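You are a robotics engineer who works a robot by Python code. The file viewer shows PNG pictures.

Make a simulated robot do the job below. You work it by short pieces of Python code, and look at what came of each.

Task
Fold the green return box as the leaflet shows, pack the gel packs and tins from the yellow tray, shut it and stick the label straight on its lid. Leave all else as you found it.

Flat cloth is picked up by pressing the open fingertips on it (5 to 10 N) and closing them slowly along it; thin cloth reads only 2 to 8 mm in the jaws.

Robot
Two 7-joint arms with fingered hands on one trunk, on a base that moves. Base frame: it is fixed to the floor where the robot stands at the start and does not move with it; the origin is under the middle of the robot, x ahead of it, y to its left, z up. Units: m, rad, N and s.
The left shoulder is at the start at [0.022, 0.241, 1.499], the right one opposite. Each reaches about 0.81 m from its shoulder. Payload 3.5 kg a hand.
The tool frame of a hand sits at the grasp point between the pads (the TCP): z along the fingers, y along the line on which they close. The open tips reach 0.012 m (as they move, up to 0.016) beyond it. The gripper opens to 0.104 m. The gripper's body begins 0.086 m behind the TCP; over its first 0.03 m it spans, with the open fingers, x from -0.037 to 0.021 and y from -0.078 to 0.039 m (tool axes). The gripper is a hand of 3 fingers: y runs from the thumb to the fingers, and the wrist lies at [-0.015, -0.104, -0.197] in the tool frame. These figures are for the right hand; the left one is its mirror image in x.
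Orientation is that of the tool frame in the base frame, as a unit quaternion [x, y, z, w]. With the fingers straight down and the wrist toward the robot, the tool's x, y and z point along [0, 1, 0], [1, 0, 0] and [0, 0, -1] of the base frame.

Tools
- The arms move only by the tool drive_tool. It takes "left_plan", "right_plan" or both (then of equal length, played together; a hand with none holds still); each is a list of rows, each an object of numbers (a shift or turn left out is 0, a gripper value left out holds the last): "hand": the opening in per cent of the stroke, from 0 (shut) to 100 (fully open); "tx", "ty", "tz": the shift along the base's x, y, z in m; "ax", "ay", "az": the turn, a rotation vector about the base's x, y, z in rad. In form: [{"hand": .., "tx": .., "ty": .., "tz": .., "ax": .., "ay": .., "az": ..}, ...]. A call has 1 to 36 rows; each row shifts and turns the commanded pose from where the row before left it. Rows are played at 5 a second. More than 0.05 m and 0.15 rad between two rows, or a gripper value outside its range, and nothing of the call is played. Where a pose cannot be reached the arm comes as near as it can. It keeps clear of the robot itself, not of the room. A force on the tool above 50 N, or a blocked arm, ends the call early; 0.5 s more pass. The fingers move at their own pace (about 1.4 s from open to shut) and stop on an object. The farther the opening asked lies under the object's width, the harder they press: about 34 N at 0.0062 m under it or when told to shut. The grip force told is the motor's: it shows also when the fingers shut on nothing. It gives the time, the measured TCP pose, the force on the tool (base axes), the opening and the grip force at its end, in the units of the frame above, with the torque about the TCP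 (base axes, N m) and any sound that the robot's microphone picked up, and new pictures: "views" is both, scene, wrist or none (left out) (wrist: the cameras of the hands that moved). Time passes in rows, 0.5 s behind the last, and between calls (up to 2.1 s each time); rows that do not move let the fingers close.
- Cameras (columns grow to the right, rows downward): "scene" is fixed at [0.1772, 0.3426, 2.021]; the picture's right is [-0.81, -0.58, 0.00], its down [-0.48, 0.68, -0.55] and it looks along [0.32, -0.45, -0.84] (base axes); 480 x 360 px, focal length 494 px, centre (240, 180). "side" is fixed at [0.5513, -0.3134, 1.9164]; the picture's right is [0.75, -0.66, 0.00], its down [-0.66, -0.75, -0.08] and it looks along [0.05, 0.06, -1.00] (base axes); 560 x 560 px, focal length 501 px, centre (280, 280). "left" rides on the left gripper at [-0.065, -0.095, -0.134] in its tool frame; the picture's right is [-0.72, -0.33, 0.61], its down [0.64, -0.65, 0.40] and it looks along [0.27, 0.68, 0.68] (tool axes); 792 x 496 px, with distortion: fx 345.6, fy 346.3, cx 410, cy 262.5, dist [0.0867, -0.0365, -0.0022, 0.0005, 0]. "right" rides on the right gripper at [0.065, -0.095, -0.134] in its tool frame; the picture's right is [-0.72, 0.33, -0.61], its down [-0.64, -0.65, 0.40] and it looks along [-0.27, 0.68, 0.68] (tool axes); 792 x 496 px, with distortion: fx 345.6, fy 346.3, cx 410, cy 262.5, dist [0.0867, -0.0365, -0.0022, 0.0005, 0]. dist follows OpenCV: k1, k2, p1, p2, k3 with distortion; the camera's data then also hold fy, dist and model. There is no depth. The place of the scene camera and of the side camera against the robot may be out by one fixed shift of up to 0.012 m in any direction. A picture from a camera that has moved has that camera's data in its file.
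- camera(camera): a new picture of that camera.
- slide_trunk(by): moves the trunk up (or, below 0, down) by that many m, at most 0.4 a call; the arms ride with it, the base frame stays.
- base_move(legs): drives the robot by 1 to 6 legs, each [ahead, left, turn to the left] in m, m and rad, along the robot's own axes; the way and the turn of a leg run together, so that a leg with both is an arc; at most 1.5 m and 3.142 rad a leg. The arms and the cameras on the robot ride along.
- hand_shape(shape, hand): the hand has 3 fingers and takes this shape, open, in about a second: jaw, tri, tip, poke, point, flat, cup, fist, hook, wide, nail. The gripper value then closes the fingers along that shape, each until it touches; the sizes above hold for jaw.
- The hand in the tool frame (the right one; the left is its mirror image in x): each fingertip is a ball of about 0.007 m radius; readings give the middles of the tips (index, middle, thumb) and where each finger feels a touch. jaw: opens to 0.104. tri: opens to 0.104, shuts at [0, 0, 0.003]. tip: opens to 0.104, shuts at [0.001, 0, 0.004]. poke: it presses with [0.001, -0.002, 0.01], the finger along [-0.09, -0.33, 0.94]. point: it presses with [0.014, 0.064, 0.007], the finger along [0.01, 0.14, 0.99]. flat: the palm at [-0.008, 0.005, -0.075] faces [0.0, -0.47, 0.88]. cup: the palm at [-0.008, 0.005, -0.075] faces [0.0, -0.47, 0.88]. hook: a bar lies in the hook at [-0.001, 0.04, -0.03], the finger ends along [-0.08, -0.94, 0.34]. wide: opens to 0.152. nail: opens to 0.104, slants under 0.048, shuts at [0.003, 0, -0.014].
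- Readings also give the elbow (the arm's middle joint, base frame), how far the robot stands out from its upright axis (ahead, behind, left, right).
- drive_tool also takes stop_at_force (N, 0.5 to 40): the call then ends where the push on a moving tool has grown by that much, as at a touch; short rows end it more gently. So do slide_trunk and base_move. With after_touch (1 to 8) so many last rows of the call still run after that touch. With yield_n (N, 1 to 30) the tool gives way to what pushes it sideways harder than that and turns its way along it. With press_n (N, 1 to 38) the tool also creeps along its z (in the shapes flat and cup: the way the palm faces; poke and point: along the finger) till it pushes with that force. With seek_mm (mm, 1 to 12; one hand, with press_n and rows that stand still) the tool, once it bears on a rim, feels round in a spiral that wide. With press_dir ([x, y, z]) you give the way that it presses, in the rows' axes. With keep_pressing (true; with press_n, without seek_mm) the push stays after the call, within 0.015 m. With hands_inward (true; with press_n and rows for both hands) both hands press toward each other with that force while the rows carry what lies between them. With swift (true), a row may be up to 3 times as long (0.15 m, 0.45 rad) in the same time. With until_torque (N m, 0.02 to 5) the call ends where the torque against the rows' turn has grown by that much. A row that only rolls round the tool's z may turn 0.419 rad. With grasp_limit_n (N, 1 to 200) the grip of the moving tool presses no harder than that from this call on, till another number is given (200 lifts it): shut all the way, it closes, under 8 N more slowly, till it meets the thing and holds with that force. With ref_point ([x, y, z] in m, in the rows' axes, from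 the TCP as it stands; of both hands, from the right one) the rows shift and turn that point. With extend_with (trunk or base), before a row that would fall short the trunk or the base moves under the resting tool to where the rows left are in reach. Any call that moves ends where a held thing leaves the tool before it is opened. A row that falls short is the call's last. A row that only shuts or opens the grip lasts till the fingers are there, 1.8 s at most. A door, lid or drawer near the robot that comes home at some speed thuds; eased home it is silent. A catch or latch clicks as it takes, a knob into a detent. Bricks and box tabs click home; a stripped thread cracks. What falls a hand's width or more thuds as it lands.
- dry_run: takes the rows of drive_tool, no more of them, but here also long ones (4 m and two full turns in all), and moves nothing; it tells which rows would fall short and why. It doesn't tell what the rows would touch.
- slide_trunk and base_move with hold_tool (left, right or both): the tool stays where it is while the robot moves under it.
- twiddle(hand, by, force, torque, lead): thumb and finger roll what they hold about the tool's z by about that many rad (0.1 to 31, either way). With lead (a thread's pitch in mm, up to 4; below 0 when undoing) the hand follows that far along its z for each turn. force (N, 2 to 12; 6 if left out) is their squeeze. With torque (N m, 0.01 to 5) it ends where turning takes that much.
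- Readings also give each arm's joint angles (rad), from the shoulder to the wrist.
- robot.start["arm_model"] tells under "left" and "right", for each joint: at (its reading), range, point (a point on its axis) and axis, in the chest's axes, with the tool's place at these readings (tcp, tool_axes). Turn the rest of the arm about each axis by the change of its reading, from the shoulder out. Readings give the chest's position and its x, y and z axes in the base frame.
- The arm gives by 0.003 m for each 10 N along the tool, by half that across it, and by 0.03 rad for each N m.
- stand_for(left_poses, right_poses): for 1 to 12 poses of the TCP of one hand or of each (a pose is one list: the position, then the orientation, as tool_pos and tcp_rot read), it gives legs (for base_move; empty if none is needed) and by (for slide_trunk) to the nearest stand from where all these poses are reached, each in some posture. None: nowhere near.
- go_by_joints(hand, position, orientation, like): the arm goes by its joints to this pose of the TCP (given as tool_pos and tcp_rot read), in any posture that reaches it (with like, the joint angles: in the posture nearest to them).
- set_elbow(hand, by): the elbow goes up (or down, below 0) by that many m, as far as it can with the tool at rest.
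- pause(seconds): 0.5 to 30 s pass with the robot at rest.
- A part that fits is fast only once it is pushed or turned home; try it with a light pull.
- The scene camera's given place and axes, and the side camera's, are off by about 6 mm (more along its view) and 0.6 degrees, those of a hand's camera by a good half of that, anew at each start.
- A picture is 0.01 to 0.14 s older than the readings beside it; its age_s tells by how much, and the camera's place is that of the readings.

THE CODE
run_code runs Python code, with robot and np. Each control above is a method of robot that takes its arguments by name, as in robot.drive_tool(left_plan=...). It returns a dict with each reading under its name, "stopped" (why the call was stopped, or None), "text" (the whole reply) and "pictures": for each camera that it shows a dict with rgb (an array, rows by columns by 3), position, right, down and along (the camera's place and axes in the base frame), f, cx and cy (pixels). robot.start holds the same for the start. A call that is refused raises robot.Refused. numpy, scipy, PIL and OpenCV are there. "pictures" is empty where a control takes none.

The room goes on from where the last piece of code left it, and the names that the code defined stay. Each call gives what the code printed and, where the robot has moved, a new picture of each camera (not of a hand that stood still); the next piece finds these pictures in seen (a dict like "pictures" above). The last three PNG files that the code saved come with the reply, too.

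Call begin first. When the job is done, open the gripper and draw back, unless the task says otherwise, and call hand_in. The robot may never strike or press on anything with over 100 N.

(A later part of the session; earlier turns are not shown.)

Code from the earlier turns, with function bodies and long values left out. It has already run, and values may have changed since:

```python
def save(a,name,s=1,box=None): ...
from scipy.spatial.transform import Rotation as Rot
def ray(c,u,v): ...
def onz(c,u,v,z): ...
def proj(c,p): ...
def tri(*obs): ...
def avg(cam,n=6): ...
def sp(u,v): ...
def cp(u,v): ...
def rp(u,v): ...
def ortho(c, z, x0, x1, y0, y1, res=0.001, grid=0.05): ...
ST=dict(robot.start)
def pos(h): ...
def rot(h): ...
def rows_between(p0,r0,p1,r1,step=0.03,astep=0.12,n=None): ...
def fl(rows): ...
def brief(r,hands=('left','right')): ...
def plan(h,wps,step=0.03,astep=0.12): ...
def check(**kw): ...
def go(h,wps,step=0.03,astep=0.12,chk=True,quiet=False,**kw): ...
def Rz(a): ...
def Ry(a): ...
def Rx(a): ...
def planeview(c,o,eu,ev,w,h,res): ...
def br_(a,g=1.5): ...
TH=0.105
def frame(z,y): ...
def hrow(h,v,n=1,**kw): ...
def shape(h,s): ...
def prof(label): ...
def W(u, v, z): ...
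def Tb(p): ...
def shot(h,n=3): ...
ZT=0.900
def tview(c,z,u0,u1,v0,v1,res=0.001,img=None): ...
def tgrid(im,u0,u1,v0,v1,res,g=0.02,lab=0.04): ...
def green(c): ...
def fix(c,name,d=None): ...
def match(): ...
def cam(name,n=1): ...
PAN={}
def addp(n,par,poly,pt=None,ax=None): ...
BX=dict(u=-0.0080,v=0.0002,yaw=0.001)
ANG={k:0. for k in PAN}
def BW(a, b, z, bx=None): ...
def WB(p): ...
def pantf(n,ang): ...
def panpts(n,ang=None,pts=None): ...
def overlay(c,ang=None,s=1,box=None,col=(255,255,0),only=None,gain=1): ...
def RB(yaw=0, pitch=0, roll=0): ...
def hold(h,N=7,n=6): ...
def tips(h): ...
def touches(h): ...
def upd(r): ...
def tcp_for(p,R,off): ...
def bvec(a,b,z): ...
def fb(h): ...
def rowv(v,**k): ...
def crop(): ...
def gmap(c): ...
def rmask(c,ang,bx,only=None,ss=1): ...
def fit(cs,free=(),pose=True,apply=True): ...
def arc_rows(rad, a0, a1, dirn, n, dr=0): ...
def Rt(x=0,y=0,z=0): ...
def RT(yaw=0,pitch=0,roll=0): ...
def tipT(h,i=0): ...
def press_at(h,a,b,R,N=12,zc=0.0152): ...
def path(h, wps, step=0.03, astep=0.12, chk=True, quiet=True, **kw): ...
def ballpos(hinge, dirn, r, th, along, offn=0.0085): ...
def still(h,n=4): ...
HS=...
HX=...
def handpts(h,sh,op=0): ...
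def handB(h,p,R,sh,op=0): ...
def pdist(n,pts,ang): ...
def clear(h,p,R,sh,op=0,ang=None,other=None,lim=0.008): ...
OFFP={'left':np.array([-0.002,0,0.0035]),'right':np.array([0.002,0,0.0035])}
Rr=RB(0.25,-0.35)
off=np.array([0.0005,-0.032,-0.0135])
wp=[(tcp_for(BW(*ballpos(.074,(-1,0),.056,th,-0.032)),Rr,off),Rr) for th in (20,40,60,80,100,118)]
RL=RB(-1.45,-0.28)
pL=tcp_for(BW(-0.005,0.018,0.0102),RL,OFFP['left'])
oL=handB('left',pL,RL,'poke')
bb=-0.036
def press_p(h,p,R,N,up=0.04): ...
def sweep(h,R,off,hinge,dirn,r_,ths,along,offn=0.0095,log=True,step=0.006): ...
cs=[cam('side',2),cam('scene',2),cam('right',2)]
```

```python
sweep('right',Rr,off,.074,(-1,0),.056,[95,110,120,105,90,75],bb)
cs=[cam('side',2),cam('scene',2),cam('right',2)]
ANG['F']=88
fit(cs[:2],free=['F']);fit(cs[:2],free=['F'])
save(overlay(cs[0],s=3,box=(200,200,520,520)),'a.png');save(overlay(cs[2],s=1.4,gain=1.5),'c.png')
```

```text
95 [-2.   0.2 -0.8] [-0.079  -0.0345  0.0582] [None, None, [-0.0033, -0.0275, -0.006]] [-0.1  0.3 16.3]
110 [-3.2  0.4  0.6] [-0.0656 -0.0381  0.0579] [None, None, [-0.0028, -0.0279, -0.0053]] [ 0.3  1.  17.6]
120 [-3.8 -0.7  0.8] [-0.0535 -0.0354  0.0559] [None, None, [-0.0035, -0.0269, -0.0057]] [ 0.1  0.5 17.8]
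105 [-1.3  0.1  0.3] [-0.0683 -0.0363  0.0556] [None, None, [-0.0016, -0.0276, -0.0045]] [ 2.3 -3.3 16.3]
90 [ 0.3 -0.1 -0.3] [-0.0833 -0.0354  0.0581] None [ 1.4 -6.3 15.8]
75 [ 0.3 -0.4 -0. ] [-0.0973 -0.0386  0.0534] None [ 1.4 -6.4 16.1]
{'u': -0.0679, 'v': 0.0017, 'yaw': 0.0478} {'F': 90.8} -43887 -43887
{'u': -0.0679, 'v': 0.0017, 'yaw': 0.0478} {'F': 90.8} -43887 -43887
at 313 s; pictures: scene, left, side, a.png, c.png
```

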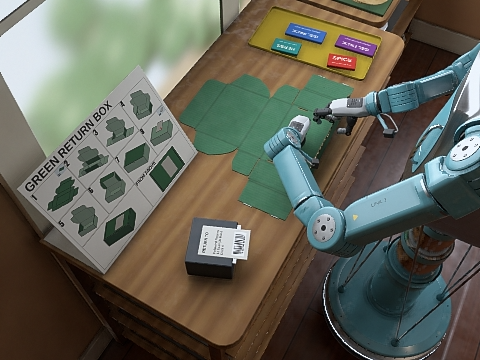

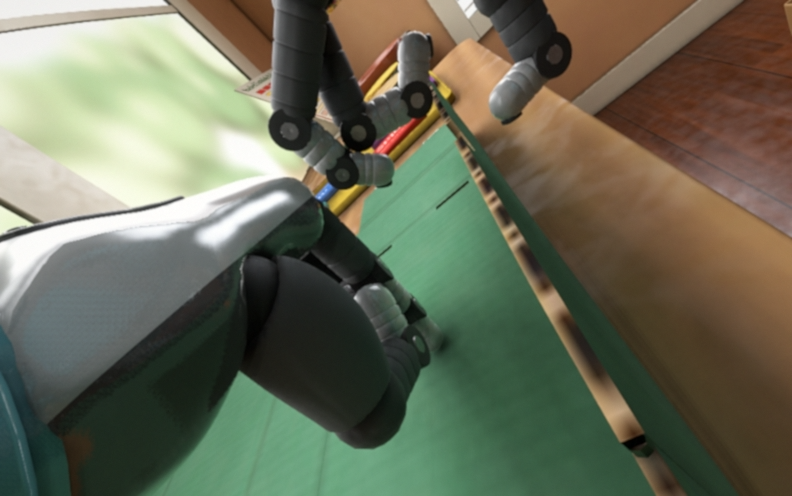

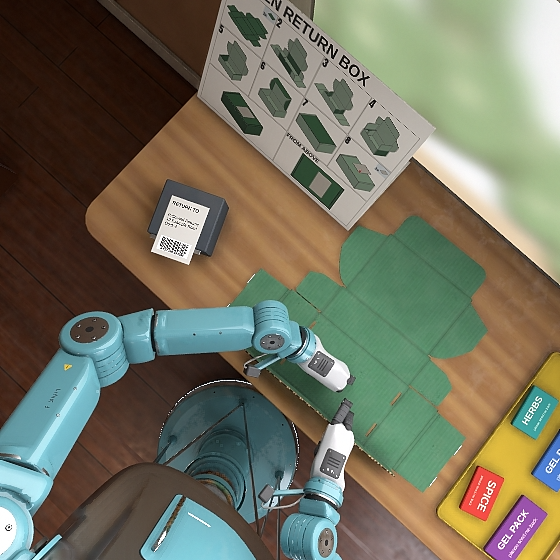

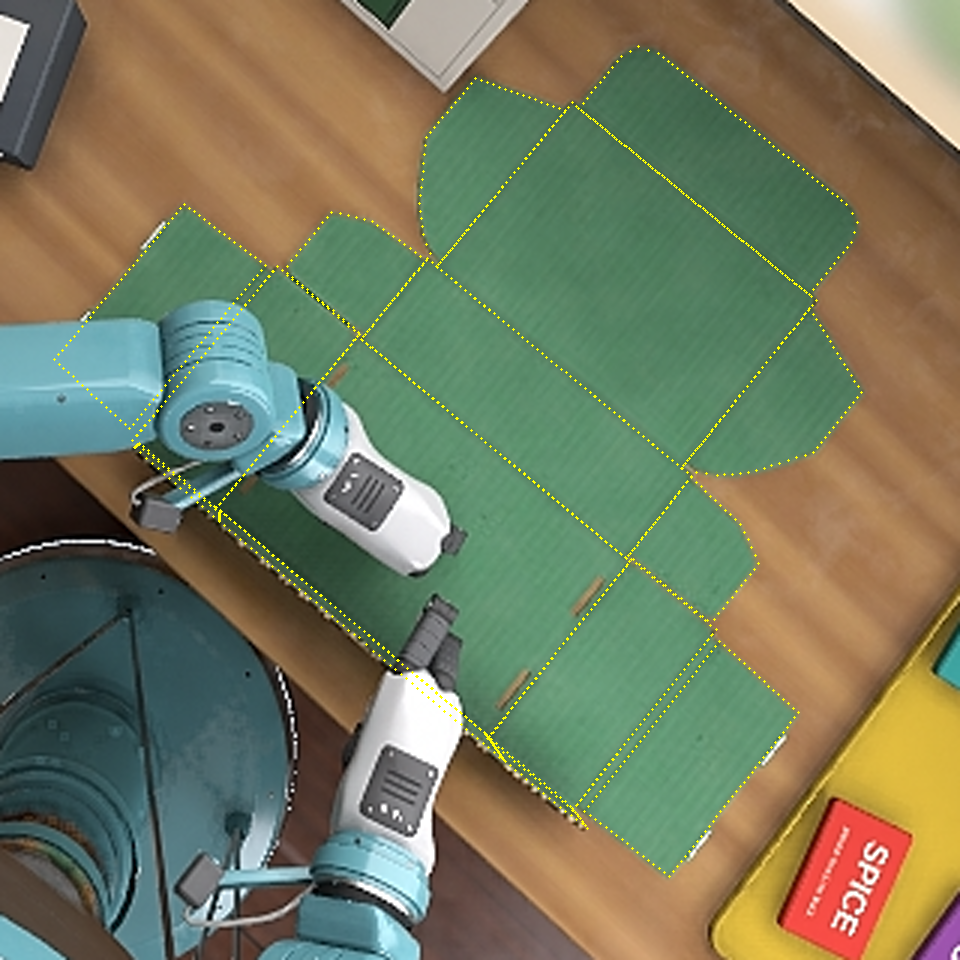

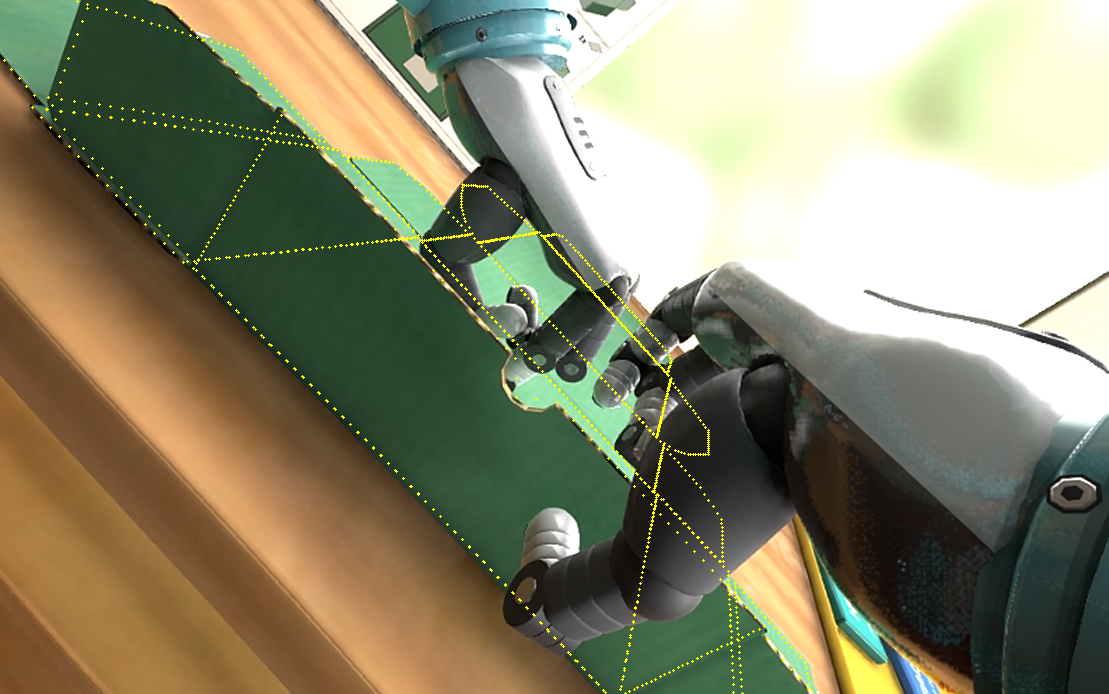

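```python
ANG['F']=90; ANG['tilt']=0.
def pantf(n,ang):
    p=PAN[n]
    if p['par'] is None:
        t=ang.get('tilt',0); Q=Ry(np.radians(t)).as_matrix(); pv=np.array([0.353 if t>0 else -0.074,0,0])
        return Q,Q@(np.array([0,0,0.0015])-pv)+pv
    M,t=pantf(p['par'],ang); Q=Rot.from_rotvec(p['ax']*np.radians(ang[n])).as_matrix()
    return M@Q,M@(p['pt']-Q@p['pt'])+t
HS[('nail',54)]=[(.056,-.043),(.046,-.018),(.0344,-.008),(.032,-.034),(.003,-.035),(-.004,-.047),(-.046,-.058),(-.054,-.0235),(-.036,-.009)]
OFFT=np.array([0,-0.036,-0.009])
for yaw in (0.7,0.9,1.1):
    Rr=RB(yaw,-0.6)
    for tp in [(0.175,-0.172,0.012),(0.20,-0.14,0.012),(0.19,-0.135,0.012)]:
        p=tcp_for(BW(*tp),Rr,OFFT)
        print(yaw,tp,clear('right',p,Rr,'nail',54,dict(ANG,tilt=9)), Tb(p+Rr.apply([-0.015,-0.104,-0.197])))
for yaw in (0.9,):
  for th in (10,25,40,55,70,80):
    Rr=Rot.from_rotvec(bvec(0,-np.radians(max(0,th-30)*0.8),0))*RB(yaw,-0.6)
    p=tcp_for(BW(*ballpos(.074,(1,0),.122,th,-0.136)),Rr,OFFT)
    print(th,clear('right',p,Rr,'nail',54,dict(ANG,B=th)), Tb(p+Rr.apply([-0.015,-0.104,-0.197])))
print(Tb(ST['chest position']))
```

```text
0.7 (0.175, -0.172, 0.012) ['thb1-eBR 4.8', 'thb2-table 4.8'] [ 0.0063 -0.283   1.0288]
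0.7 (0.2, -0.14, 0.012) ['thb1-wR -1.7', 'thb2-table 4.8'] [ 0.0298 -0.2499  1.0288]
0.7 (0.19, -0.135, 0.012) ['thb1-eBR 5.9', 'thb1-wR -0.1', 'thb2-table 4.8'] [ 0.0195 -0.2454  1.0288]
0.9 (0.175, -0.172, 0.012) ['thb2-table 4.8'] [ 0.0326 -0.3022  1.0288]
0.9 (0.2, -0.14, 0.012) ['thb1-wR -0.5', 'thb2-table 4.8'] [ 0.056  -0.2691  1.0288]
0.9 (0.19, -0.135, 0.012) ['thb1-wR 1.3', 'thb2-table 4.8'] [ 0.0458 -0.2646  1.0288]
1.1 (0.175, -0.172, 0.012) ['thb2-table 4.8'] [ 0.0622 -0.3158  1.0288]
1.1 (0.2, -0.14, 0.012) ['thb1-wR -0.3', 'thb2-table 4.8'] [ 0.0856 -0.2827  1.0288]
1.1 (0.19, -0.135, 0.012) ['thb1-wR 1.5', 'thb2-table 4.8'] [ 0.0754 -0.2781  1.0288]
10 ['thb1-wR -5.7', 'thb2-table 7.1'] [ 0.0515 -0.2653  1.0311]
25 ['idx2-lid 3.2', 'thb2-wR -7.8'] [ 0.044  -0.2656  1.0621]
40 ['idx2-lid -2.9', 'thb2-wR -9.0'] [ 0.0134 -0.2671  1.0766]
55 ['idx2-lid -5.6', 'thb2-wR -9.5'] [-0.0277 -0.2691  1.0758]
70 ['idx2-lid -8.3', 'thb2-wR -10.0'] [-0.0686 -0.271   1.065 ]
80 ['idx2-lid -6.9', 'thb2-wR -9.9'] [-0.0946 -0.2723  1.0523]
[-0.4923  0.004   1.3396]
at 313 s; pictures: none, as the robot has not moved
```

```python
AM=robot.start['arm_model']
def rodr(ax,t):
    K=np.array([[0,-ax[2],ax[1]],[ax[2],0,-ax[0]],[-ax[1],ax[0],0]]); return np.eye(3)+np.sin(t)*K+(1-np.cos(t))*K@K
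def fk(h,q,full=False):
    m=AM[h]; M=np.eye(3);t=np.zeros(3);pts=[];axs=[]
    for i in range(7):
        ax=np.array(m['axis'][i]);ax/=np.linalg.norm(ax);pt=np.array(m['point'][i])
        pts.append(M@pt+t);axs.append(M@ax)
        Q=rodr(ax,q[i]-m['at'][i]); t=M@(pt-Q@pt)+t; M=M@Q
    p=M@np.array(m['tcp'])+t; R_=M@np.array(m['tool_axes']).T
    return (p,R_,np.array(pts),np.array(axs)) if full else (p,R_)
def chest(dx=0,dy=0,dz=0,dyaw=0):
    c=np.array(ST['chest position'])+Rz(TH).apply([dx,dy,dz]); A=Rz(dyaw).as_matrix()@np.array(ST['chest axes']).T; return c,A
def ik(h,p,R,q0,ch=None,it=80):
    c,A=ch or chest(); pd=A.T@(np.array(p)-c); Rd=A.T@R.as_matrix(); rg=np.array(AM[h]['range']); q=np.array(q0,float)
    for k in range(it):
        pp,RR,pts,axs=fk(h,q,True); e=np.r_[pd-pp,0.25*Rot.from_matrix(Rd@RR.T).as_rotvec()]
        if np.linalg.norm(e)<3e-4: break
        J=np.vstack([np.cross(axs,pp-pts).T,0.25*axs.T])
        lo=q<=rg[:,0]+0.051;hi=q>=rg[:,1]-0.051
        dq=J.T@np.linalg.solve(J@J.T+1e-3*np.eye(6),e)
        J[:,(lo&(dq<0))|(hi&(dq>0))]=0
        dq=J.T@np.linalg.solve(J@J.T+1e-3*np.eye(6),e)
        q=np.clip(q+dq*min(1,0.3/(np.abs(dq).max()+1e-9)),rg[:,0]+.05,rg[:,1]-.05)
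    return q,np.linalg.norm(e),Tb(c+A@pts[3])
def track(h,wps,ch=None,q0=None,start=None):
    q=np.array(ST[h+'_joint angles'] if q0 is None else q0); p0,r0=start or (pos(h),rot(h))
    for p,R in wps:
        w=(R*r0.inv()).as_rotvec(); n=max(1,int(max(np.linalg.norm(w)/0.25,np.linalg.norm(p-p0)/0.06)))
        for t in np.linspace(0,1,n+1)[1:]: q,e,el=ik(h,p0+(p-p0)*t,Rot.from_rotvec(w*t)*r0,q,ch)
        print('  err %.3f'%e,q.round(2),'elbow',el.round(2)); p0,r0=p,R
    return q
p,R_=fk('right',ST['right_joint angles']);c,A=chest();print(c+A@p,pos('right'))
def Rlid(phi,yaw,dip=0):
    # fingers on the outer face: phi = turn about the crease; yaw = heading of tool z within the panel's plane; dip = finger tips toward the outer side
    R_=frame([np.cos(yaw),np.sin(yaw),0],[0,0,-1])*Rt(x=-dip)
    return Rz(TH+BX['yaw'])*Ry(-np.radians(phi))*R_
print(Rlid(0,1.2,0.2).as_matrix().round(2))
OFFI=np.array([-0.002,0.033,0.004])
for ch in (chest(),chest(0.04,0,-0.06,0.0)):
    wps=[(BW(0,-0.25,0.15),RB(0.3))]
    for th in (10,30,50,70,90,105,118):
        phi=np.interp(th,[10,90,118],[10,80,100]); Rr=Rlid(phi,np.interp(th,[10,118],[1.2,1.75]),0.0)
        p=tcp_for(BW(*ballpos(.074,(1,0),.112,th,-0.115)),Rr,OFFI); wps.append((p,Rr))
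        print(th,clear('right',p,Rr,'jaw',50,dict(ANG,B=th)), Tb(p+Rr.apply([-0.015,-0.104,-0.197])))
    track('right',wps,ch)
```

```text
[ 0.4935 -0.5185  0.9521] [ 0.4936 -0.5203  0.9518]
[[ 0.98 -0.04  0.21]
 [-0.22 -0.19  0.96]
 [-0.   -0.98 -0.2 ]]
10 ['mid2-lid 2.8', 'palm-eBR 4.7', 'idx2-wR -0.3', 'mid0-table -22.6'] [ 0.0245 -0.2918  1.0327]
30 ['mid2-lid 3.1', 'idx2-wR 0.0'] [ 0.0001 -0.3007  1.0412]
50 ['mid2-lid 3.4', 'mid2-wR -0.2'] [-0.0302 -0.3078  1.046 ]
70 ['mid2-lid 3.8', 'mid2-wR -0.6'] [-0.0661 -0.3133  1.044 ]
90 ['mid2-lid 4.3', 'mid2-wR -1.0'] [-0.1061 -0.3168  1.0317]
105 ['mid2-lid 4.5', 'mid2-wR -1.6'] [-0.1366 -0.3181  1.0199]
118 ['mid2-lid 4.7', 'mid2-wR -2.2'] [-0.1627 -0.3183  1.0033]
  err 0.000 [ 0.58  0.97 -0.62  2.09  0.84 -1.23  0.47] elbow [-0.36 -0.48  1.19]
  err 0.002 [ 0.97  0.12 -0.23  0.2   1.42 -1.04  1.15] elbow [-0.21 -0.26  1.18]
  err 0.000 [ 0.7   0.2  -0.2   0.74  1.44 -1.06  1.09] elbow [-0.27 -0.29  1.12]
  err 0.000 [ 0.54  0.23 -0.15  1.02  1.49 -1.04  0.86] elbow [-0.31 -0.3   1.09]
  err 0.000 [ 0.39  0.25 -0.09  1.23  1.56 -1.02  0.57] elbow [-0.35 -0.31  1.07]
  err 0.000 [ 0.25  0.24 -0.03  1.38  1.64 -1.01  0.22] elbow [-0.39 -0.31  1.06]
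  err 0.000 [ 0.14  0.22  0.02  1.47  1.69 -1.01 -0.03] elbow [-0.42 -0.3   1.05]
  err 0.000 [ 0.06  0.19  0.06  1.5   1.74 -1.02 -0.27] elbow [-0.44 -0.29  1.04]
10 ['mid2-lid 2.8', 'palm-eBR 4.7', 'idx2-wR -0.3', 'mid0-table -22.6'] [ 0.0245 -0.2918  1.0327]
30 ['mid2-lid 3.1', 'idx2-wR 0.0'] [ 0.0001 -0.3007  1.0412]
50 ['mid2-lid 3.4', 'mid2-wR -0.2'] [-0.0302 -0.3078  1.046 ]
70 ['mid2-lid 3.8', 'mid2-wR -0.6'] [-0.0661 -0.3133  1.044 ]
90 ['mid2-lid 4.3', 'mid2-wR -1.0'] [-0.1061 -0.3168  1.0317]
105 ['mid2-lid 4.5', 'mid2-wR -1.6'] [-0.1366 -0.3181  1.0199]
118 ['mid2-lid 4.7', 'mid2-wR -2.2'] [-0.1627 -0.3183  1.0033]
  err 0.000 [ 0.52  0.99 -0.39  2.3   0.94 -1.46  0.5 ] elbow [-0.33 -0.48  1.13]
  err 0.000 [ 0.58  0.21 -0.13  1.13  1.16 -1.23  1.71] elbow [-0.26 -0.29  1.04]
  err 0.000 [ 0.49  0.23 -0.09  1.3   1.25 -1.18  1.45] elbow [-0.28 -0.3   1.02]
  err 0.000 [ 0.38  0.25 -0.06  1.47  1.33 -1.14  1.17] elbow [-0.31 -0.31  1.01]
  err 0.000 [ 0.25  0.26 -0.01  1.63  1.42 -1.09  0.87] elbow [-0.34 -0.31  1.  ]
  err 0.000 [ 0.11  0.25  0.04  1.75  1.51 -1.04  0.5 ] elbow [-0.38 -0.31  0.99]
  err 0.000 [ 0.01  0.23  0.08  1.83  1.57 -1.02  0.24] elbow [-0.41 -0.31  0.98]
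  err 0.000 [-0.09  0.2   0.11  1.86  1.63 -1.01 -0.02] elbow [-0.44 -0.3   0.98]
at 313 s; pictures: none, as the robot has not moved
```

```python
path('right',[(pos('right')+bvec(-0.005,0,0.06),None),(BW(-0.02,-0.25,0.16),RB(0.3))])
path('left',[(pos('left')+[0,0,0.11],None),(BW(-0.03,0.12,0.16),RB(-0.3))])
r=upd(robot.base_move(legs=[[-0.04,0,0]])); print(r['robot x, y, heading'],Tb(ST['chest position']))
shape('left','jaw');hrow('left',35);shape('right','jaw');hrow('right',50)
cs=[cam('side',2),cam('scene',2),cam('right',2)]
fit(cs[:2],free=['F'])
RP=RB(0,0.05,0.0)
wp=[(BW(-0.074,0.035,0.11),RP),(BW(-0.074,0.035,0.052),RP)]
print(clear('left',*wp[1],'jaw',35))
check(left_plan=plan('left',wp+[(W(-0.245,0.035,0.945),RT(0,-0.05))]))
save(overlay(cs[2],s=1.4),'c.png')
```

```text
[0.0717, -0.5269, 0.105] [-0.5328  0.0046  1.3406]
{'u': -0.0682, 'v': 0.0018, 'yaw': 0.0473} {'F': 90.6} -51106 -51106
[]
DRY: left hand would fall short: row 10 (row 10: the arm would meet the robot's body; short by 0.008 m and 0.017 rad; the last pose is in reach with the trunk moved by 0.05 m; with extend_with the robot looks for a place from which the rows are in reach)
left fingertips at the last pose, as now bent (base frame): [[0.399, -0.469, 0.943], [0.397, -0.453, 0.943], [0.348, -0.469, 0.942]]
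at 326 s; pictures: scene, right, left, side, c.png
```

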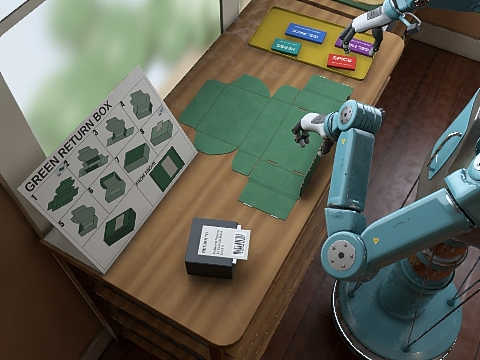

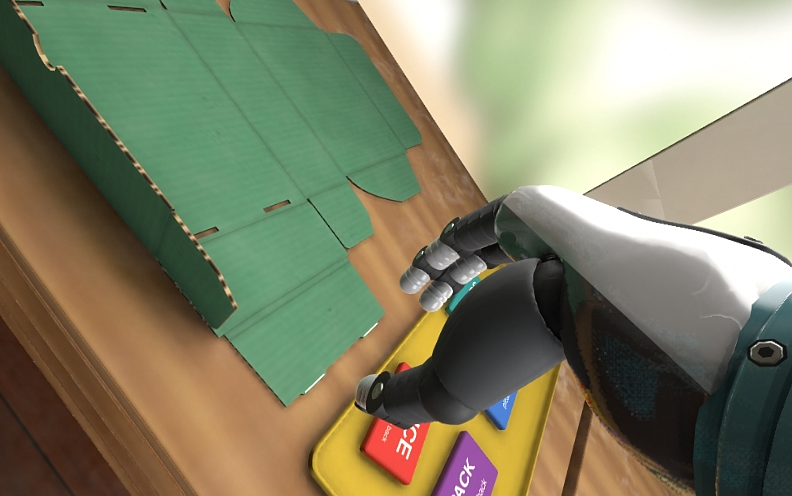

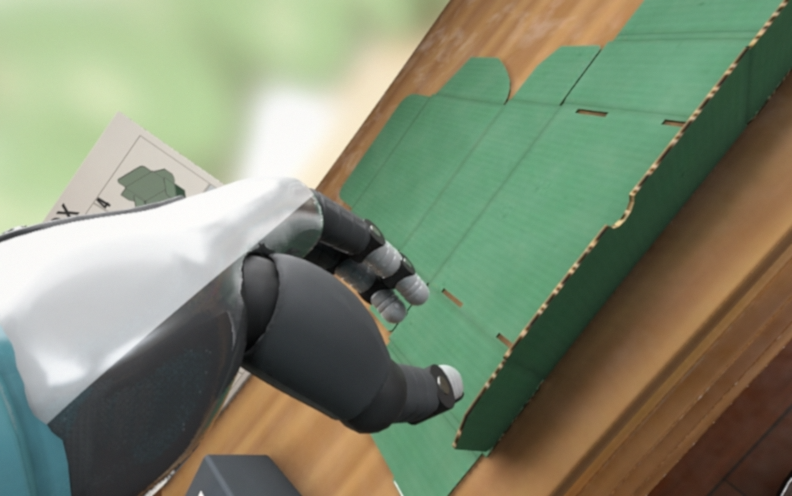

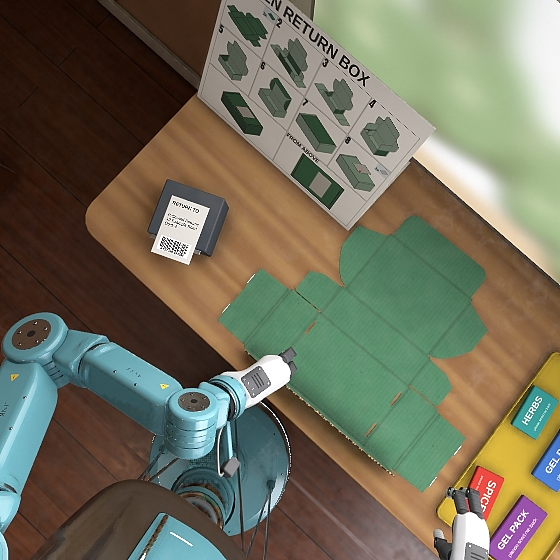

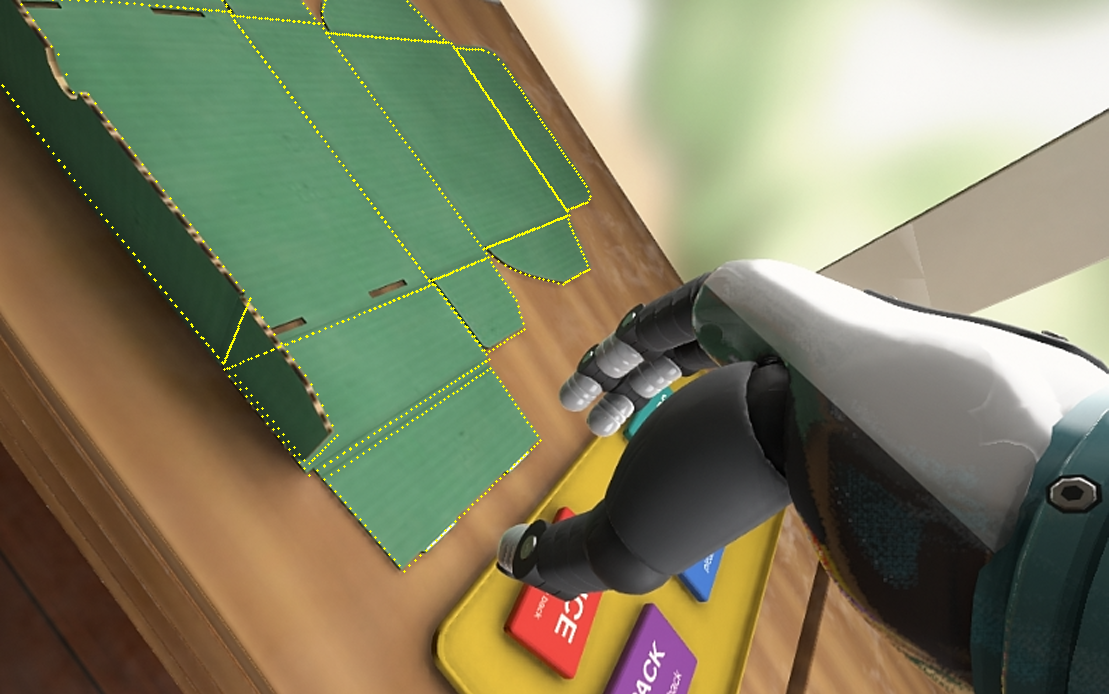

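```python
RP=RB(0,0.08,-0.4)
wp=[(BW(-0.074,0.04,0.11),RP),(BW(-0.074,0.04,0.054),RP)]
print(clear('left',*wp[1],'jaw',35))
tg=dict(u=-0.158,v=0.025,yaw=0.0)
if check(left_plan=plan('left',wp+[(BW(-0.074,0.04,0.054,tg),RT(0,0.08,-0.4)),(W(-0.246,0.065,0.943),RT(0,-0.02,-0.4))])):
    path('left',wp,step=0.02)
    r=hrow('left',0,grasp_limit_n=12); brief(r,('left',)); print(tips('left'))
    p0=WB(pos('left'))
    r=path('left',[(BW(*(p0+[0,0,0.001]),tg),RT(0,0.08,-0.4))],step=0.008,quiet=False)
    BX.update(tg)
    cs=[cam('side',2),cam('scene',2),cam('right',2)]
    fit(cs[:2],free=['F'])
    save(overlay(cs[2],s=1.4),'c.png')
```

```text
[]
time: 329.8 | Ltool_pos: [0.4729, -0.4512, 0.9556] | Ltcp_rot: [0.644, 0.737, -0.158, 0.126] | Lforce: [-0.2, 0.3, 0.1] | Lmean force: [-0.01, -0.04, 0.02] | Lwrist_torque: [-0.01, -0.01, -0.01] | Lwidth: 0.0 | Lgrasp_force: 11.6 | Ltouch: [[-0.0063, 0.0006, 0.0032], [0.01, 0.0007, 0.0044], [0.0003, -0.0022, 0.0019]]
[[-0.0684  0.0339  0.0541]
 [-0.0682  0.049   0.0469]
 [-0.0831  0.0405  0.0536]]
time: 332.6 | Ltool_pos: [0.3834, -0.4353, 0.9571] | Ltcp_rot: [0.661, 0.722, -0.161, 0.123] | Lforce: [0.6, -0.2, 0.0] | Lwrist_torque: [0.01, -0.03, 0.02] | Lwidth: 0.0003 | Lgrasp_force: 11.6 | Ltouch: [[-0.0046, 0.0014, 0.0041], [0.0117, 0.001, 0.0036], [-0.0003, -0.0023, 0.0023]]
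{'u': -0.1562, 'v': 0.0271, 'yaw': 0.0212} {'F': 90.2} -53935 -53935
at 333 s; pictures: scene, left, side, c.png
```

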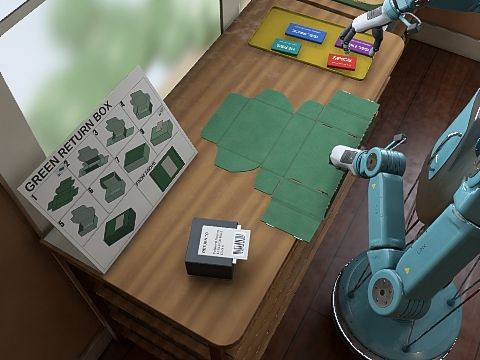

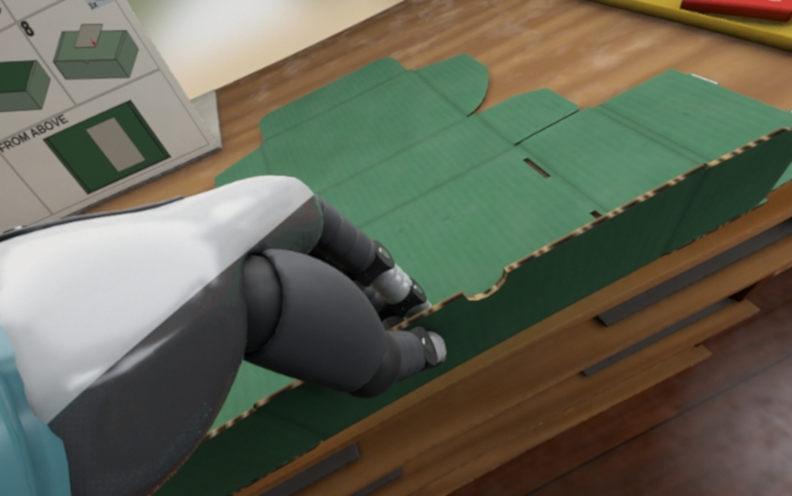

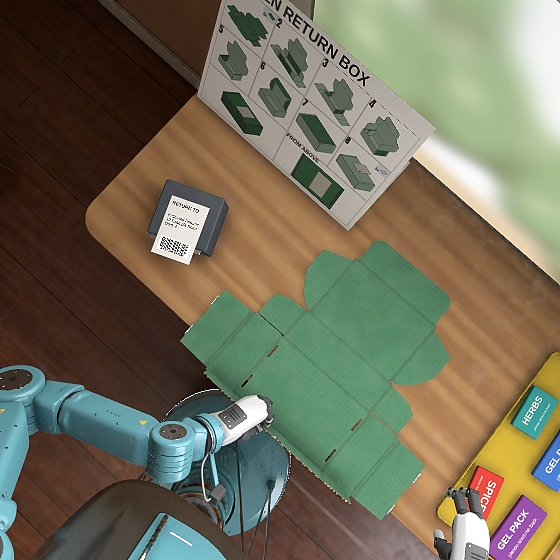

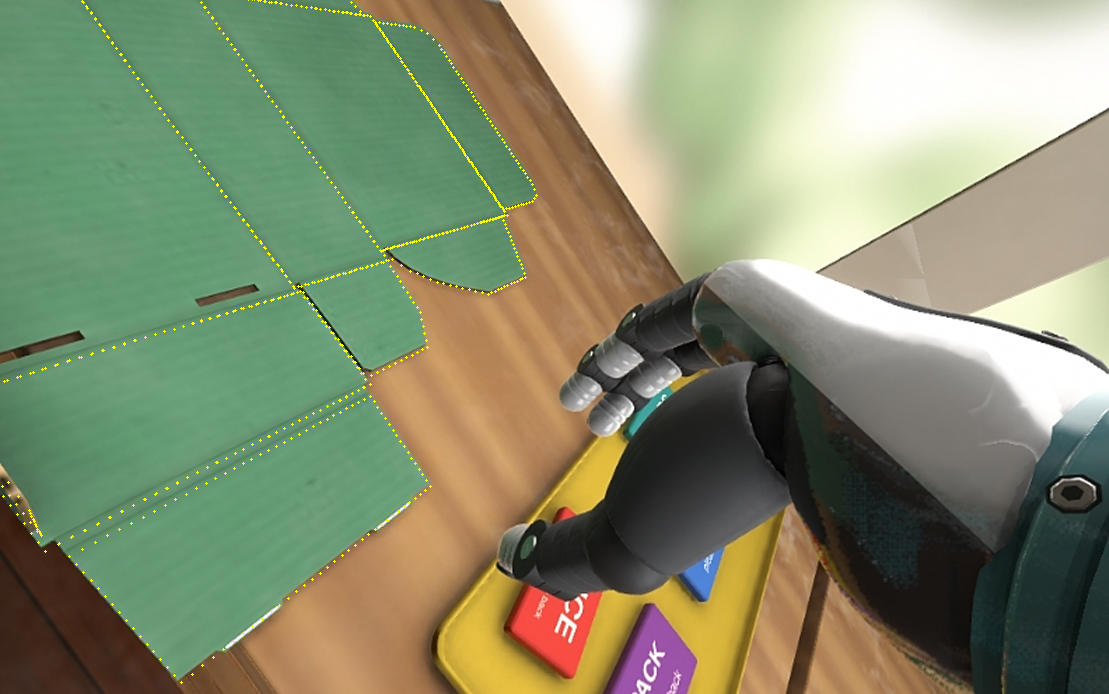

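```python
def pantf(n,ang):
    p=PAN[n]
    if p['par'] is None:
        t=ang.get('tilt',0); Q=Ry(np.radians(t)).as_matrix(); pv=np.array([0.353 if t>0 else max(-0.074,-0.197-BX['u']),0,0])
        return Q,Q@(np.array([0,0,0.0015])-pv)+pv
    M,t=pantf(p['par'],ang); Q=Rot.from_rotvec(p['ax']*np.radians(ang[n])).as_matrix()
    return M@Q,M@(p['pt']-Q@p['pt'])+t
path('left',[(pos('left')+bvec(-0.002,0,-0.0015),Rz(-0.028)*rot('left'))],astep=0.01)
fit([cam('side',2),cam('scene',2)])
p0=Tb(pos('left')); print(p0); Rl0=rot('left')
def tip_pose(al):
    d=Ry(-np.radians(al)).apply(p0-[-0.197,0,ZT-0.001])+[-0.197,0,ZT-0.001]
    return W(*d),Rot.from_rotvec(Rz(TH).apply([0,-np.radians(al)*0.6,0]))*Rl0
path('left',[tip_pose(a) for a in (4,8,13)],step=0.002,quiet=False)
ANG['tilt']=-12
cs=[cam('side',2),cam('scene',2),cam('right',2)]
fit(cs,free=['tilt','B'])
save(overlay(cs[2],s=1.4),'c.png')
```

```text
{'u': -0.158, 'v': 0.0265, 'yaw': 0.0233} {} -53952 -53952
[-0.2332  0.0634  0.9562]
time: 335.4 | Ltool_pos: [0.3696, -0.4358, 0.9471] | Ltcp_rot: [0.681, 0.704, -0.111, 0.165] | Lforce: [-0.1, 0.6, 3.0] | Lwrist_torque: [-0.01, -0.08, 0.02] | Lwidth: 0.0001 | Lgrasp_force: 11.6 | Ltouch: [[-0.0055, 0.0016, 0.005], [0.0116, 0.0012, 0.0037], [0.0, -0.0036, 0.0015]]
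{'u': -0.1588, 'v': 0.0287, 'yaw': 0.0213} {'tilt': -11.7, 'B': -0.7} -198130 -198212
at 335 s; pictures: scene, left, side, c.png
```

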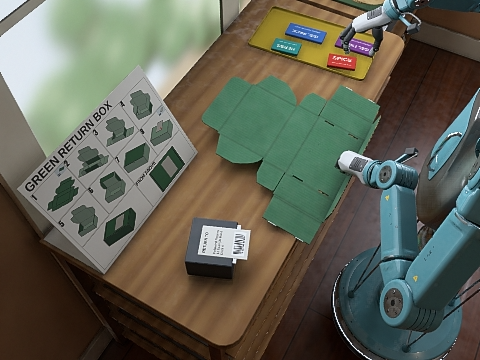

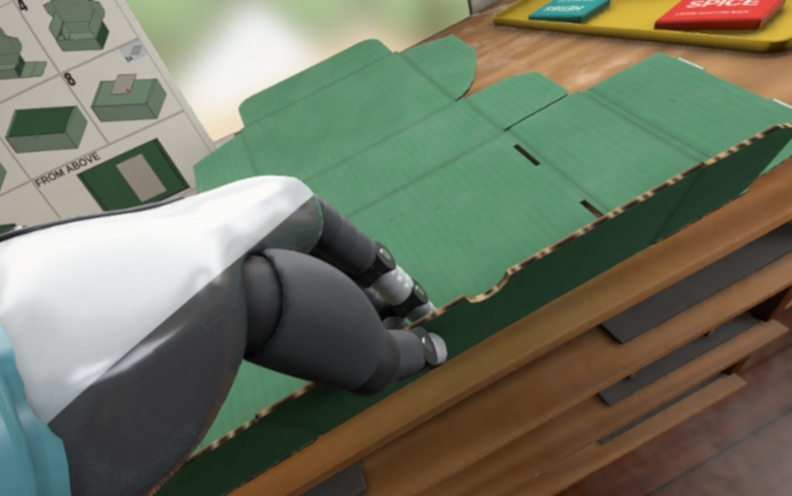

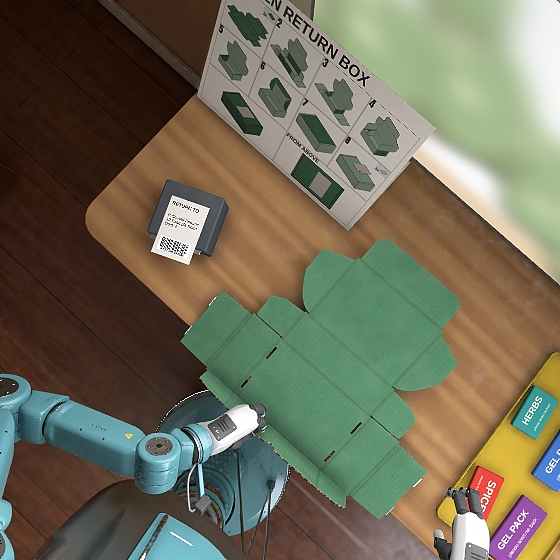

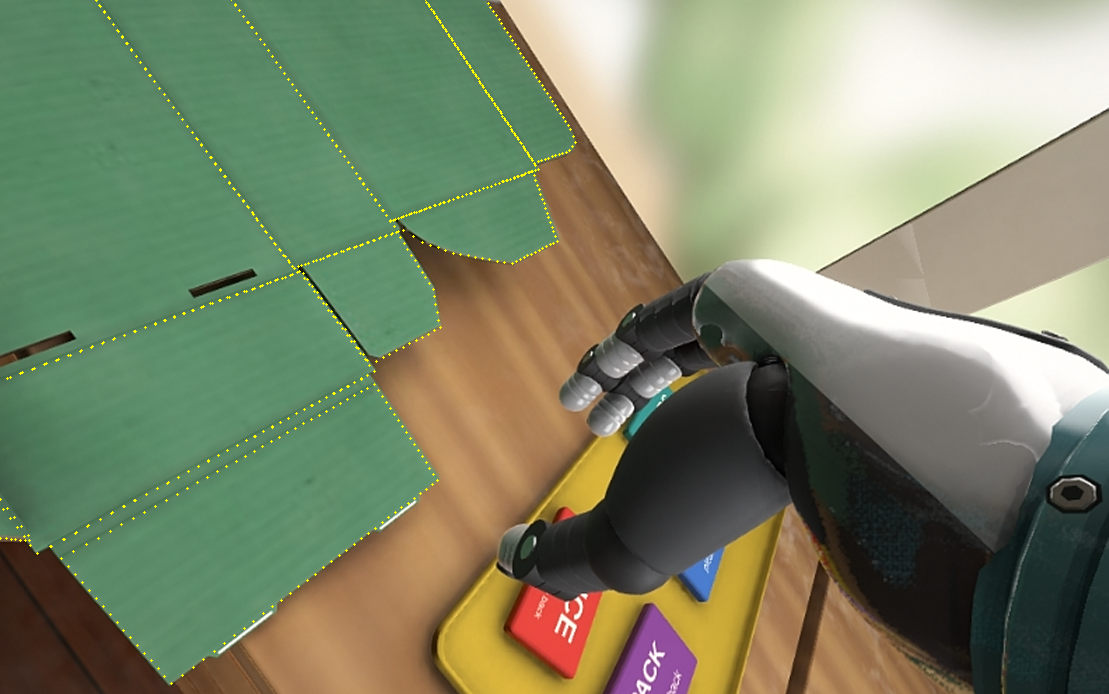

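```python
path('left',[tip_pose(15)],step=0.002,quiet=False)
cs=[cam('side',2),cam('scene',2),cam('right',2)]
fit(cs,free=['tilt','B'])
def onpanel(n,a,b,nrm,ang=None):
    M,t=pantf(n,ang or ANG); return M@np.array([a,b,nrm])+t
Ri=Rlid(14,1.3,0.0)
ins=[]
for b,dz in((-0.205,-0.005),(-0.16,-0.005),(-0.13,-0.005),(-0.102,-0.005),(-0.102,0)):
    tp=onpanel('lid',0.19+(b+0.102)*0.27,b,-0.0085)+[0,0,dz]; tp[2]=onpanel('lid',0.19,b,-0.0085)[2]+dz-0.002
    p=tcp_for(BW(*tp),Ri,OFFI); ins.append((p,Ri)); print(tp,clear('right',p,Ri,'jaw',50,lim=0.012))
wp=[(ins[0][0]+bvec(-0.02,-0.02,0.10),Ri),ins[0]]
track('right',wp+ins[-1:])
print(check(right_plan=plan('right',wp+ins[-1:],step=0.05,astep=0.15)))
print(Tb(pos('right')),Tb(wp[0][0]),(Ri*rot('right').inv()).as_rotvec())
```

```text
time: 336.3 | Ltool_pos: [0.3677, -0.438, 0.9441] | Ltcp_rot: [0.681, 0.705, -0.11, 0.167] | Lforce: [0.0, 0.6, 3.2] | Lwrist_torque: [0.01, -0.08, 0.02] | Lwidth: 0.0001 | Lgrasp_force: 12.2 | Ltouch: [[-0.0039, 0.0007, 0.005], [0.0107, 0.0014, 0.0041], [0.0, -0.0032, 0.0025]]
{'u': -0.1591, 'v': 0.0276, 'yaw': 0.022} {'tilt': -17.0, 'B': -3.8} -200741 -200753
[ 0.1564 -0.205   0.0455] ['mid0-table 9.6']
[ 0.1683 -0.16    0.0455] ['idx2-wR 7.7', 'mid0-table 9.6']
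[ 0.1762 -0.13    0.0455] ['idx2-wR 4.7', 'mid0-table 9.6']
[ 0.1835 -0.102   0.0455] ['idx2-lid 6.4', 'palm-eBR 8.7', 'idx2-wR 6.4', 'mid0-table 9.6']
[ 0.1835 -0.102   0.0505] ['idx2-lid 1.6', 'palm-eBR 9.8', 'idx2-wR 1.6']
  err 0.000 [ 0.43  0.52 -0.07  1.5   1.42 -1.38  1.78] elbow [-0.39 -0.38  1.11]
  err 0.000 [ 0.47  0.38 -0.13  1.14  1.39 -1.25  1.48] elbow [-0.37 -0.34  1.1 ]
  err 0.000 [ 0.55  0.22 -0.26  1.13  1.24 -1.12  1.61] elbow [-0.34 -0.29  1.09]
True
[-0.1151 -0.2474  1.0597] [-0.0248 -0.1989  1.0777] [ 1.2649  1.3637 -1.428 ]
at 336 s; pictures: scene, side
```

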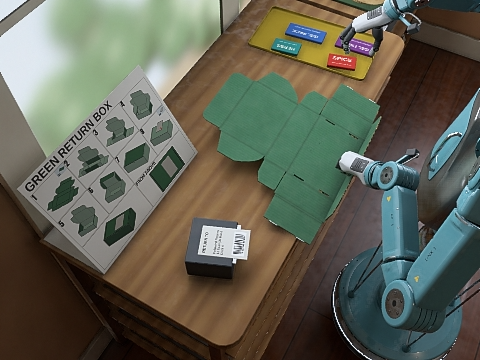

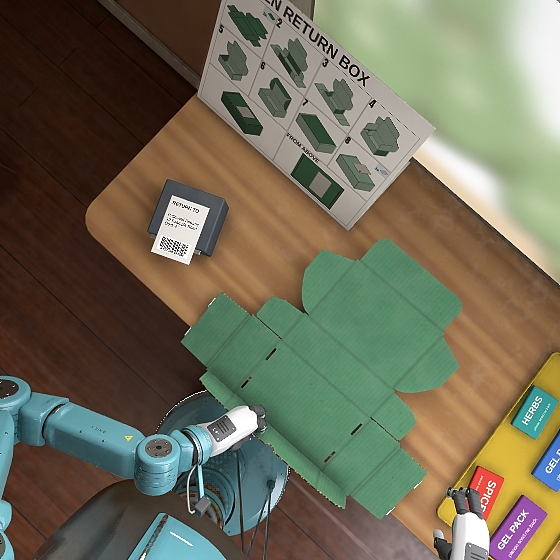

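```python
path('right',wp,step=0.025,quiet=False)
print(tips('right'),ST['right_joint angles'])
cs=[cam('side',2),cam('scene',2),cam('right',2)]
save(overlay(cs[2],s=1.4),'c.png')
```

```text
time: 341.7 | Rtool_pos: [0.6315, -0.6525, 0.9782] | Rtcp_rot: [-0.682, -0.036, -0.134, 0.718] | Rforce: [0.6, 0.3, 0.3] | Rwrist_torque: [0.01, 0.02, 0.01] | Rwidth: 0.0525 | Rgrasp_force: 0.1
[[ 0.1617 -0.2068  0.0479]
 [ 0.1468 -0.2019  0.0437]
 [ 0.1398 -0.2057  0.1116]] [0.469, 0.384, -0.134, 1.147, 1.389, -1.255, 1.475]
at 342 s; pictures: scene, right, side, c.png
```

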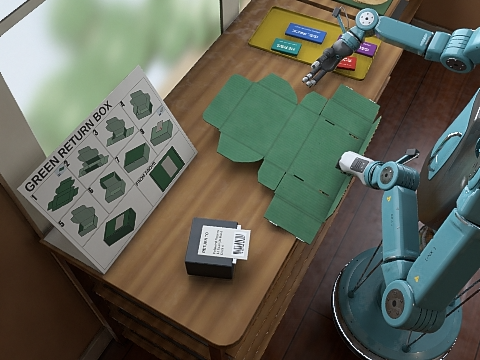

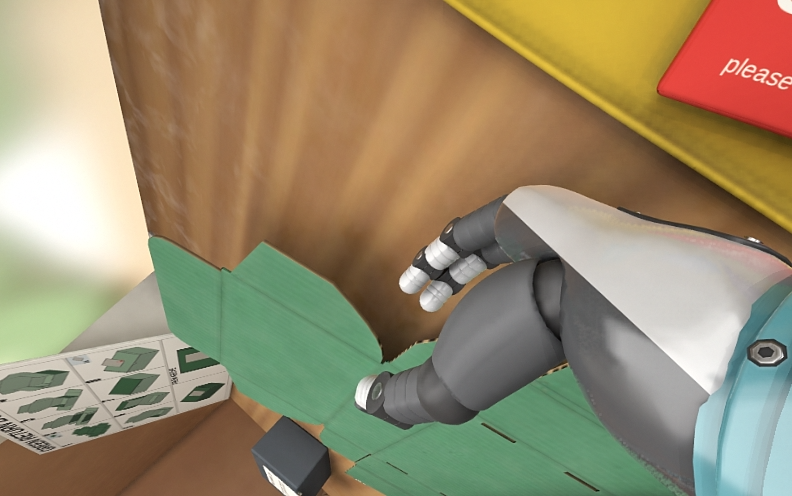

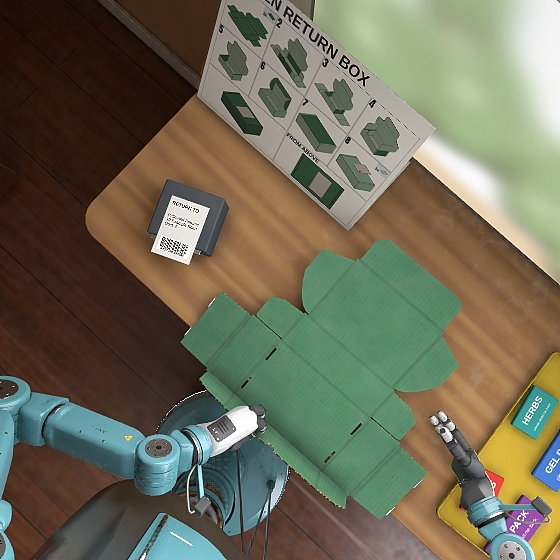

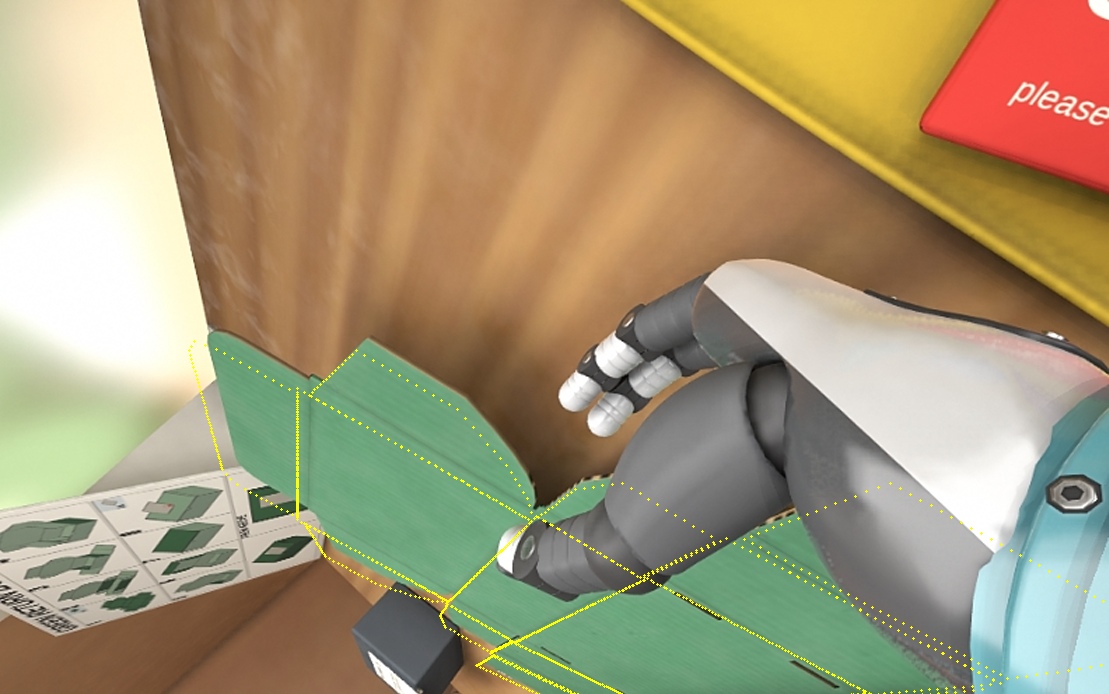

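```python
fit(cs,free=['tilt','B'])
ins=[]
for b,dz in((-0.205,-0.004),(-0.16,-0.004),(-0.13,-0.004),(-0.100,-0.004)):
    tp=onpanel('lid',0.19+(b+0.102)*0.27,b,-0.0085); tp[2]=onpanel('lid',0.19,b,-0.0085)[2]+dz-0.002
    p=tcp_for(BW(*tp),Ri,OFFI); ins.append((p,Ri)); print(tp,clear('right',p,Ri,'jaw',50,lim=0.012))
save(overlay(cs[2],s=1.4),'b.png')
```

```text
{'u': -0.1592, 'v': 0.0277, 'yaw': 0.0215} {'tilt': -15.2, 'B': -3.5} -111223 -111237
[ 0.1578 -0.205   0.04  ] ['mid0-table 4.0']
[ 0.1697 -0.16    0.04  ] ['idx2-wR 7.1', 'mid0-table 4.0']
[ 0.1776 -0.13    0.04  ] ['idx2-wR 3.8', 'mid0-table 4.0']
[ 0.1855 -0.1     0.04  ] ['idx2-lid 5.4', 'palm-eBR 8.3', 'idx2-wR 5.6', 'mid0-table 4.0']
at 342 s; pictures: b.png
```

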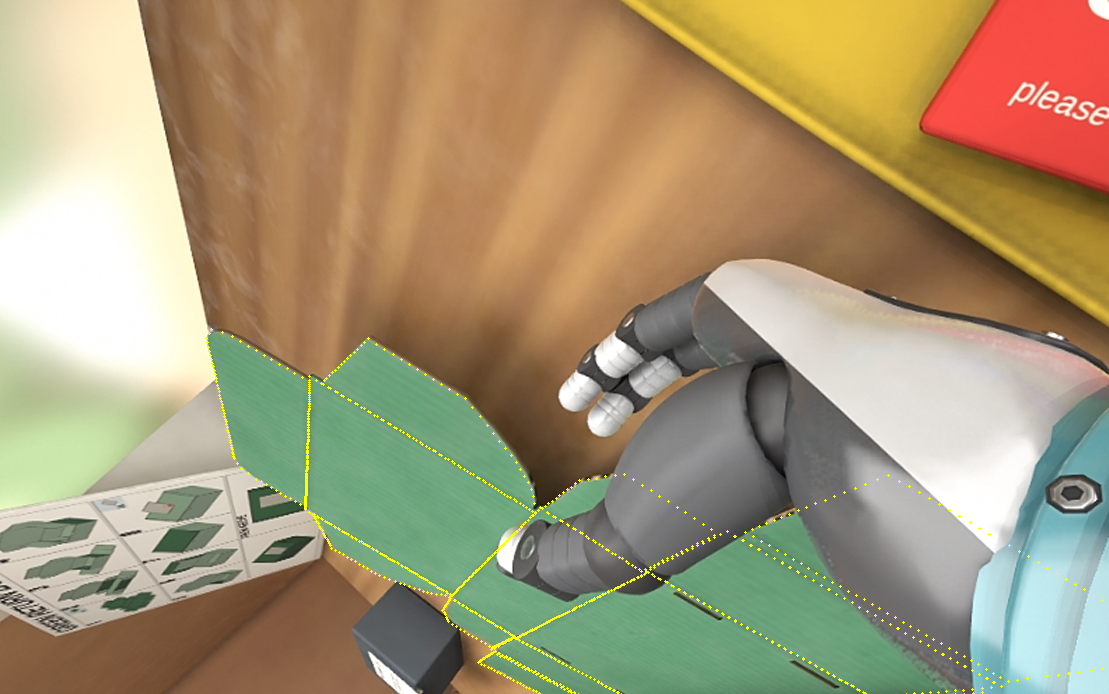

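```python
r=path('right',[(p+[0,0,0.001],R_) for p,R_ in ins],step=0.008,stop_at_force=4,quiet=False)
print(tips('right'))
if not r['stopped']:
    path('right',[(pos('right')+[0,0,0.004],None)],step=0.002,quiet=False)
    hrow('left',30)
    path('left',[(pos('left')+rot('left').apply([0,0,-0.06]),None)],step=0.015,quiet=False)
    cs=[cam('side',2),cam('scene',2),cam('right',2),cam('left',2)]
    fit(cs[:3],free=['tilt','B'])
    save(overlay(cs[2],s=1.4),'b.png');save(overlay(cs[3],s=1.4),'c.png')
```

```text
time: 346.7 | Rtool_pos: [0.6497, -0.5459, 0.9724] | Rtcp_rot: [-0.683, -0.033, -0.136, 0.717] | Rforce: [-0.1, -0.1, -0.6] | Rwrist_torque: [0.03, 0.04, 0.01] | Rwidth: 0.0525 | Rgrasp_force: 0.1
[[ 0.1934 -0.1035  0.0421]
 [ 0.1785 -0.0985  0.0379]
 [ 0.1715 -0.1022  0.1058]]
time: 347.4 | Rtool_pos: [0.6503, -0.5436, 0.9769] | Rtcp_rot: [-0.683, -0.034, -0.137, 0.716] | Rforce: [-0.6, 1.0, -0.1] | Rwrist_torque: [-0.04, -0.03, 0.01] | Rwidth: 0.0525 | Rgrasp_force: 0.1
time: 350.3 | Ltool_pos: [0.3634, -0.4172, 0.9984] | Ltcp_rot: [0.682, 0.704, -0.11, 0.166] | Lforce: [0.2, 0.3, 0.1] | Lwrist_torque: [-0.04, -0.02, -0.03] | Lwidth: 0.0314 | Lgrasp_force: 0.0
{'u': -0.1595, 'v': 0.0263, 'yaw': 0.022} {'tilt': -14.1, 'B': -2.4} -135460 -135490
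at 350 s; pictures: scene, right, left, side, b.png, c.png
```

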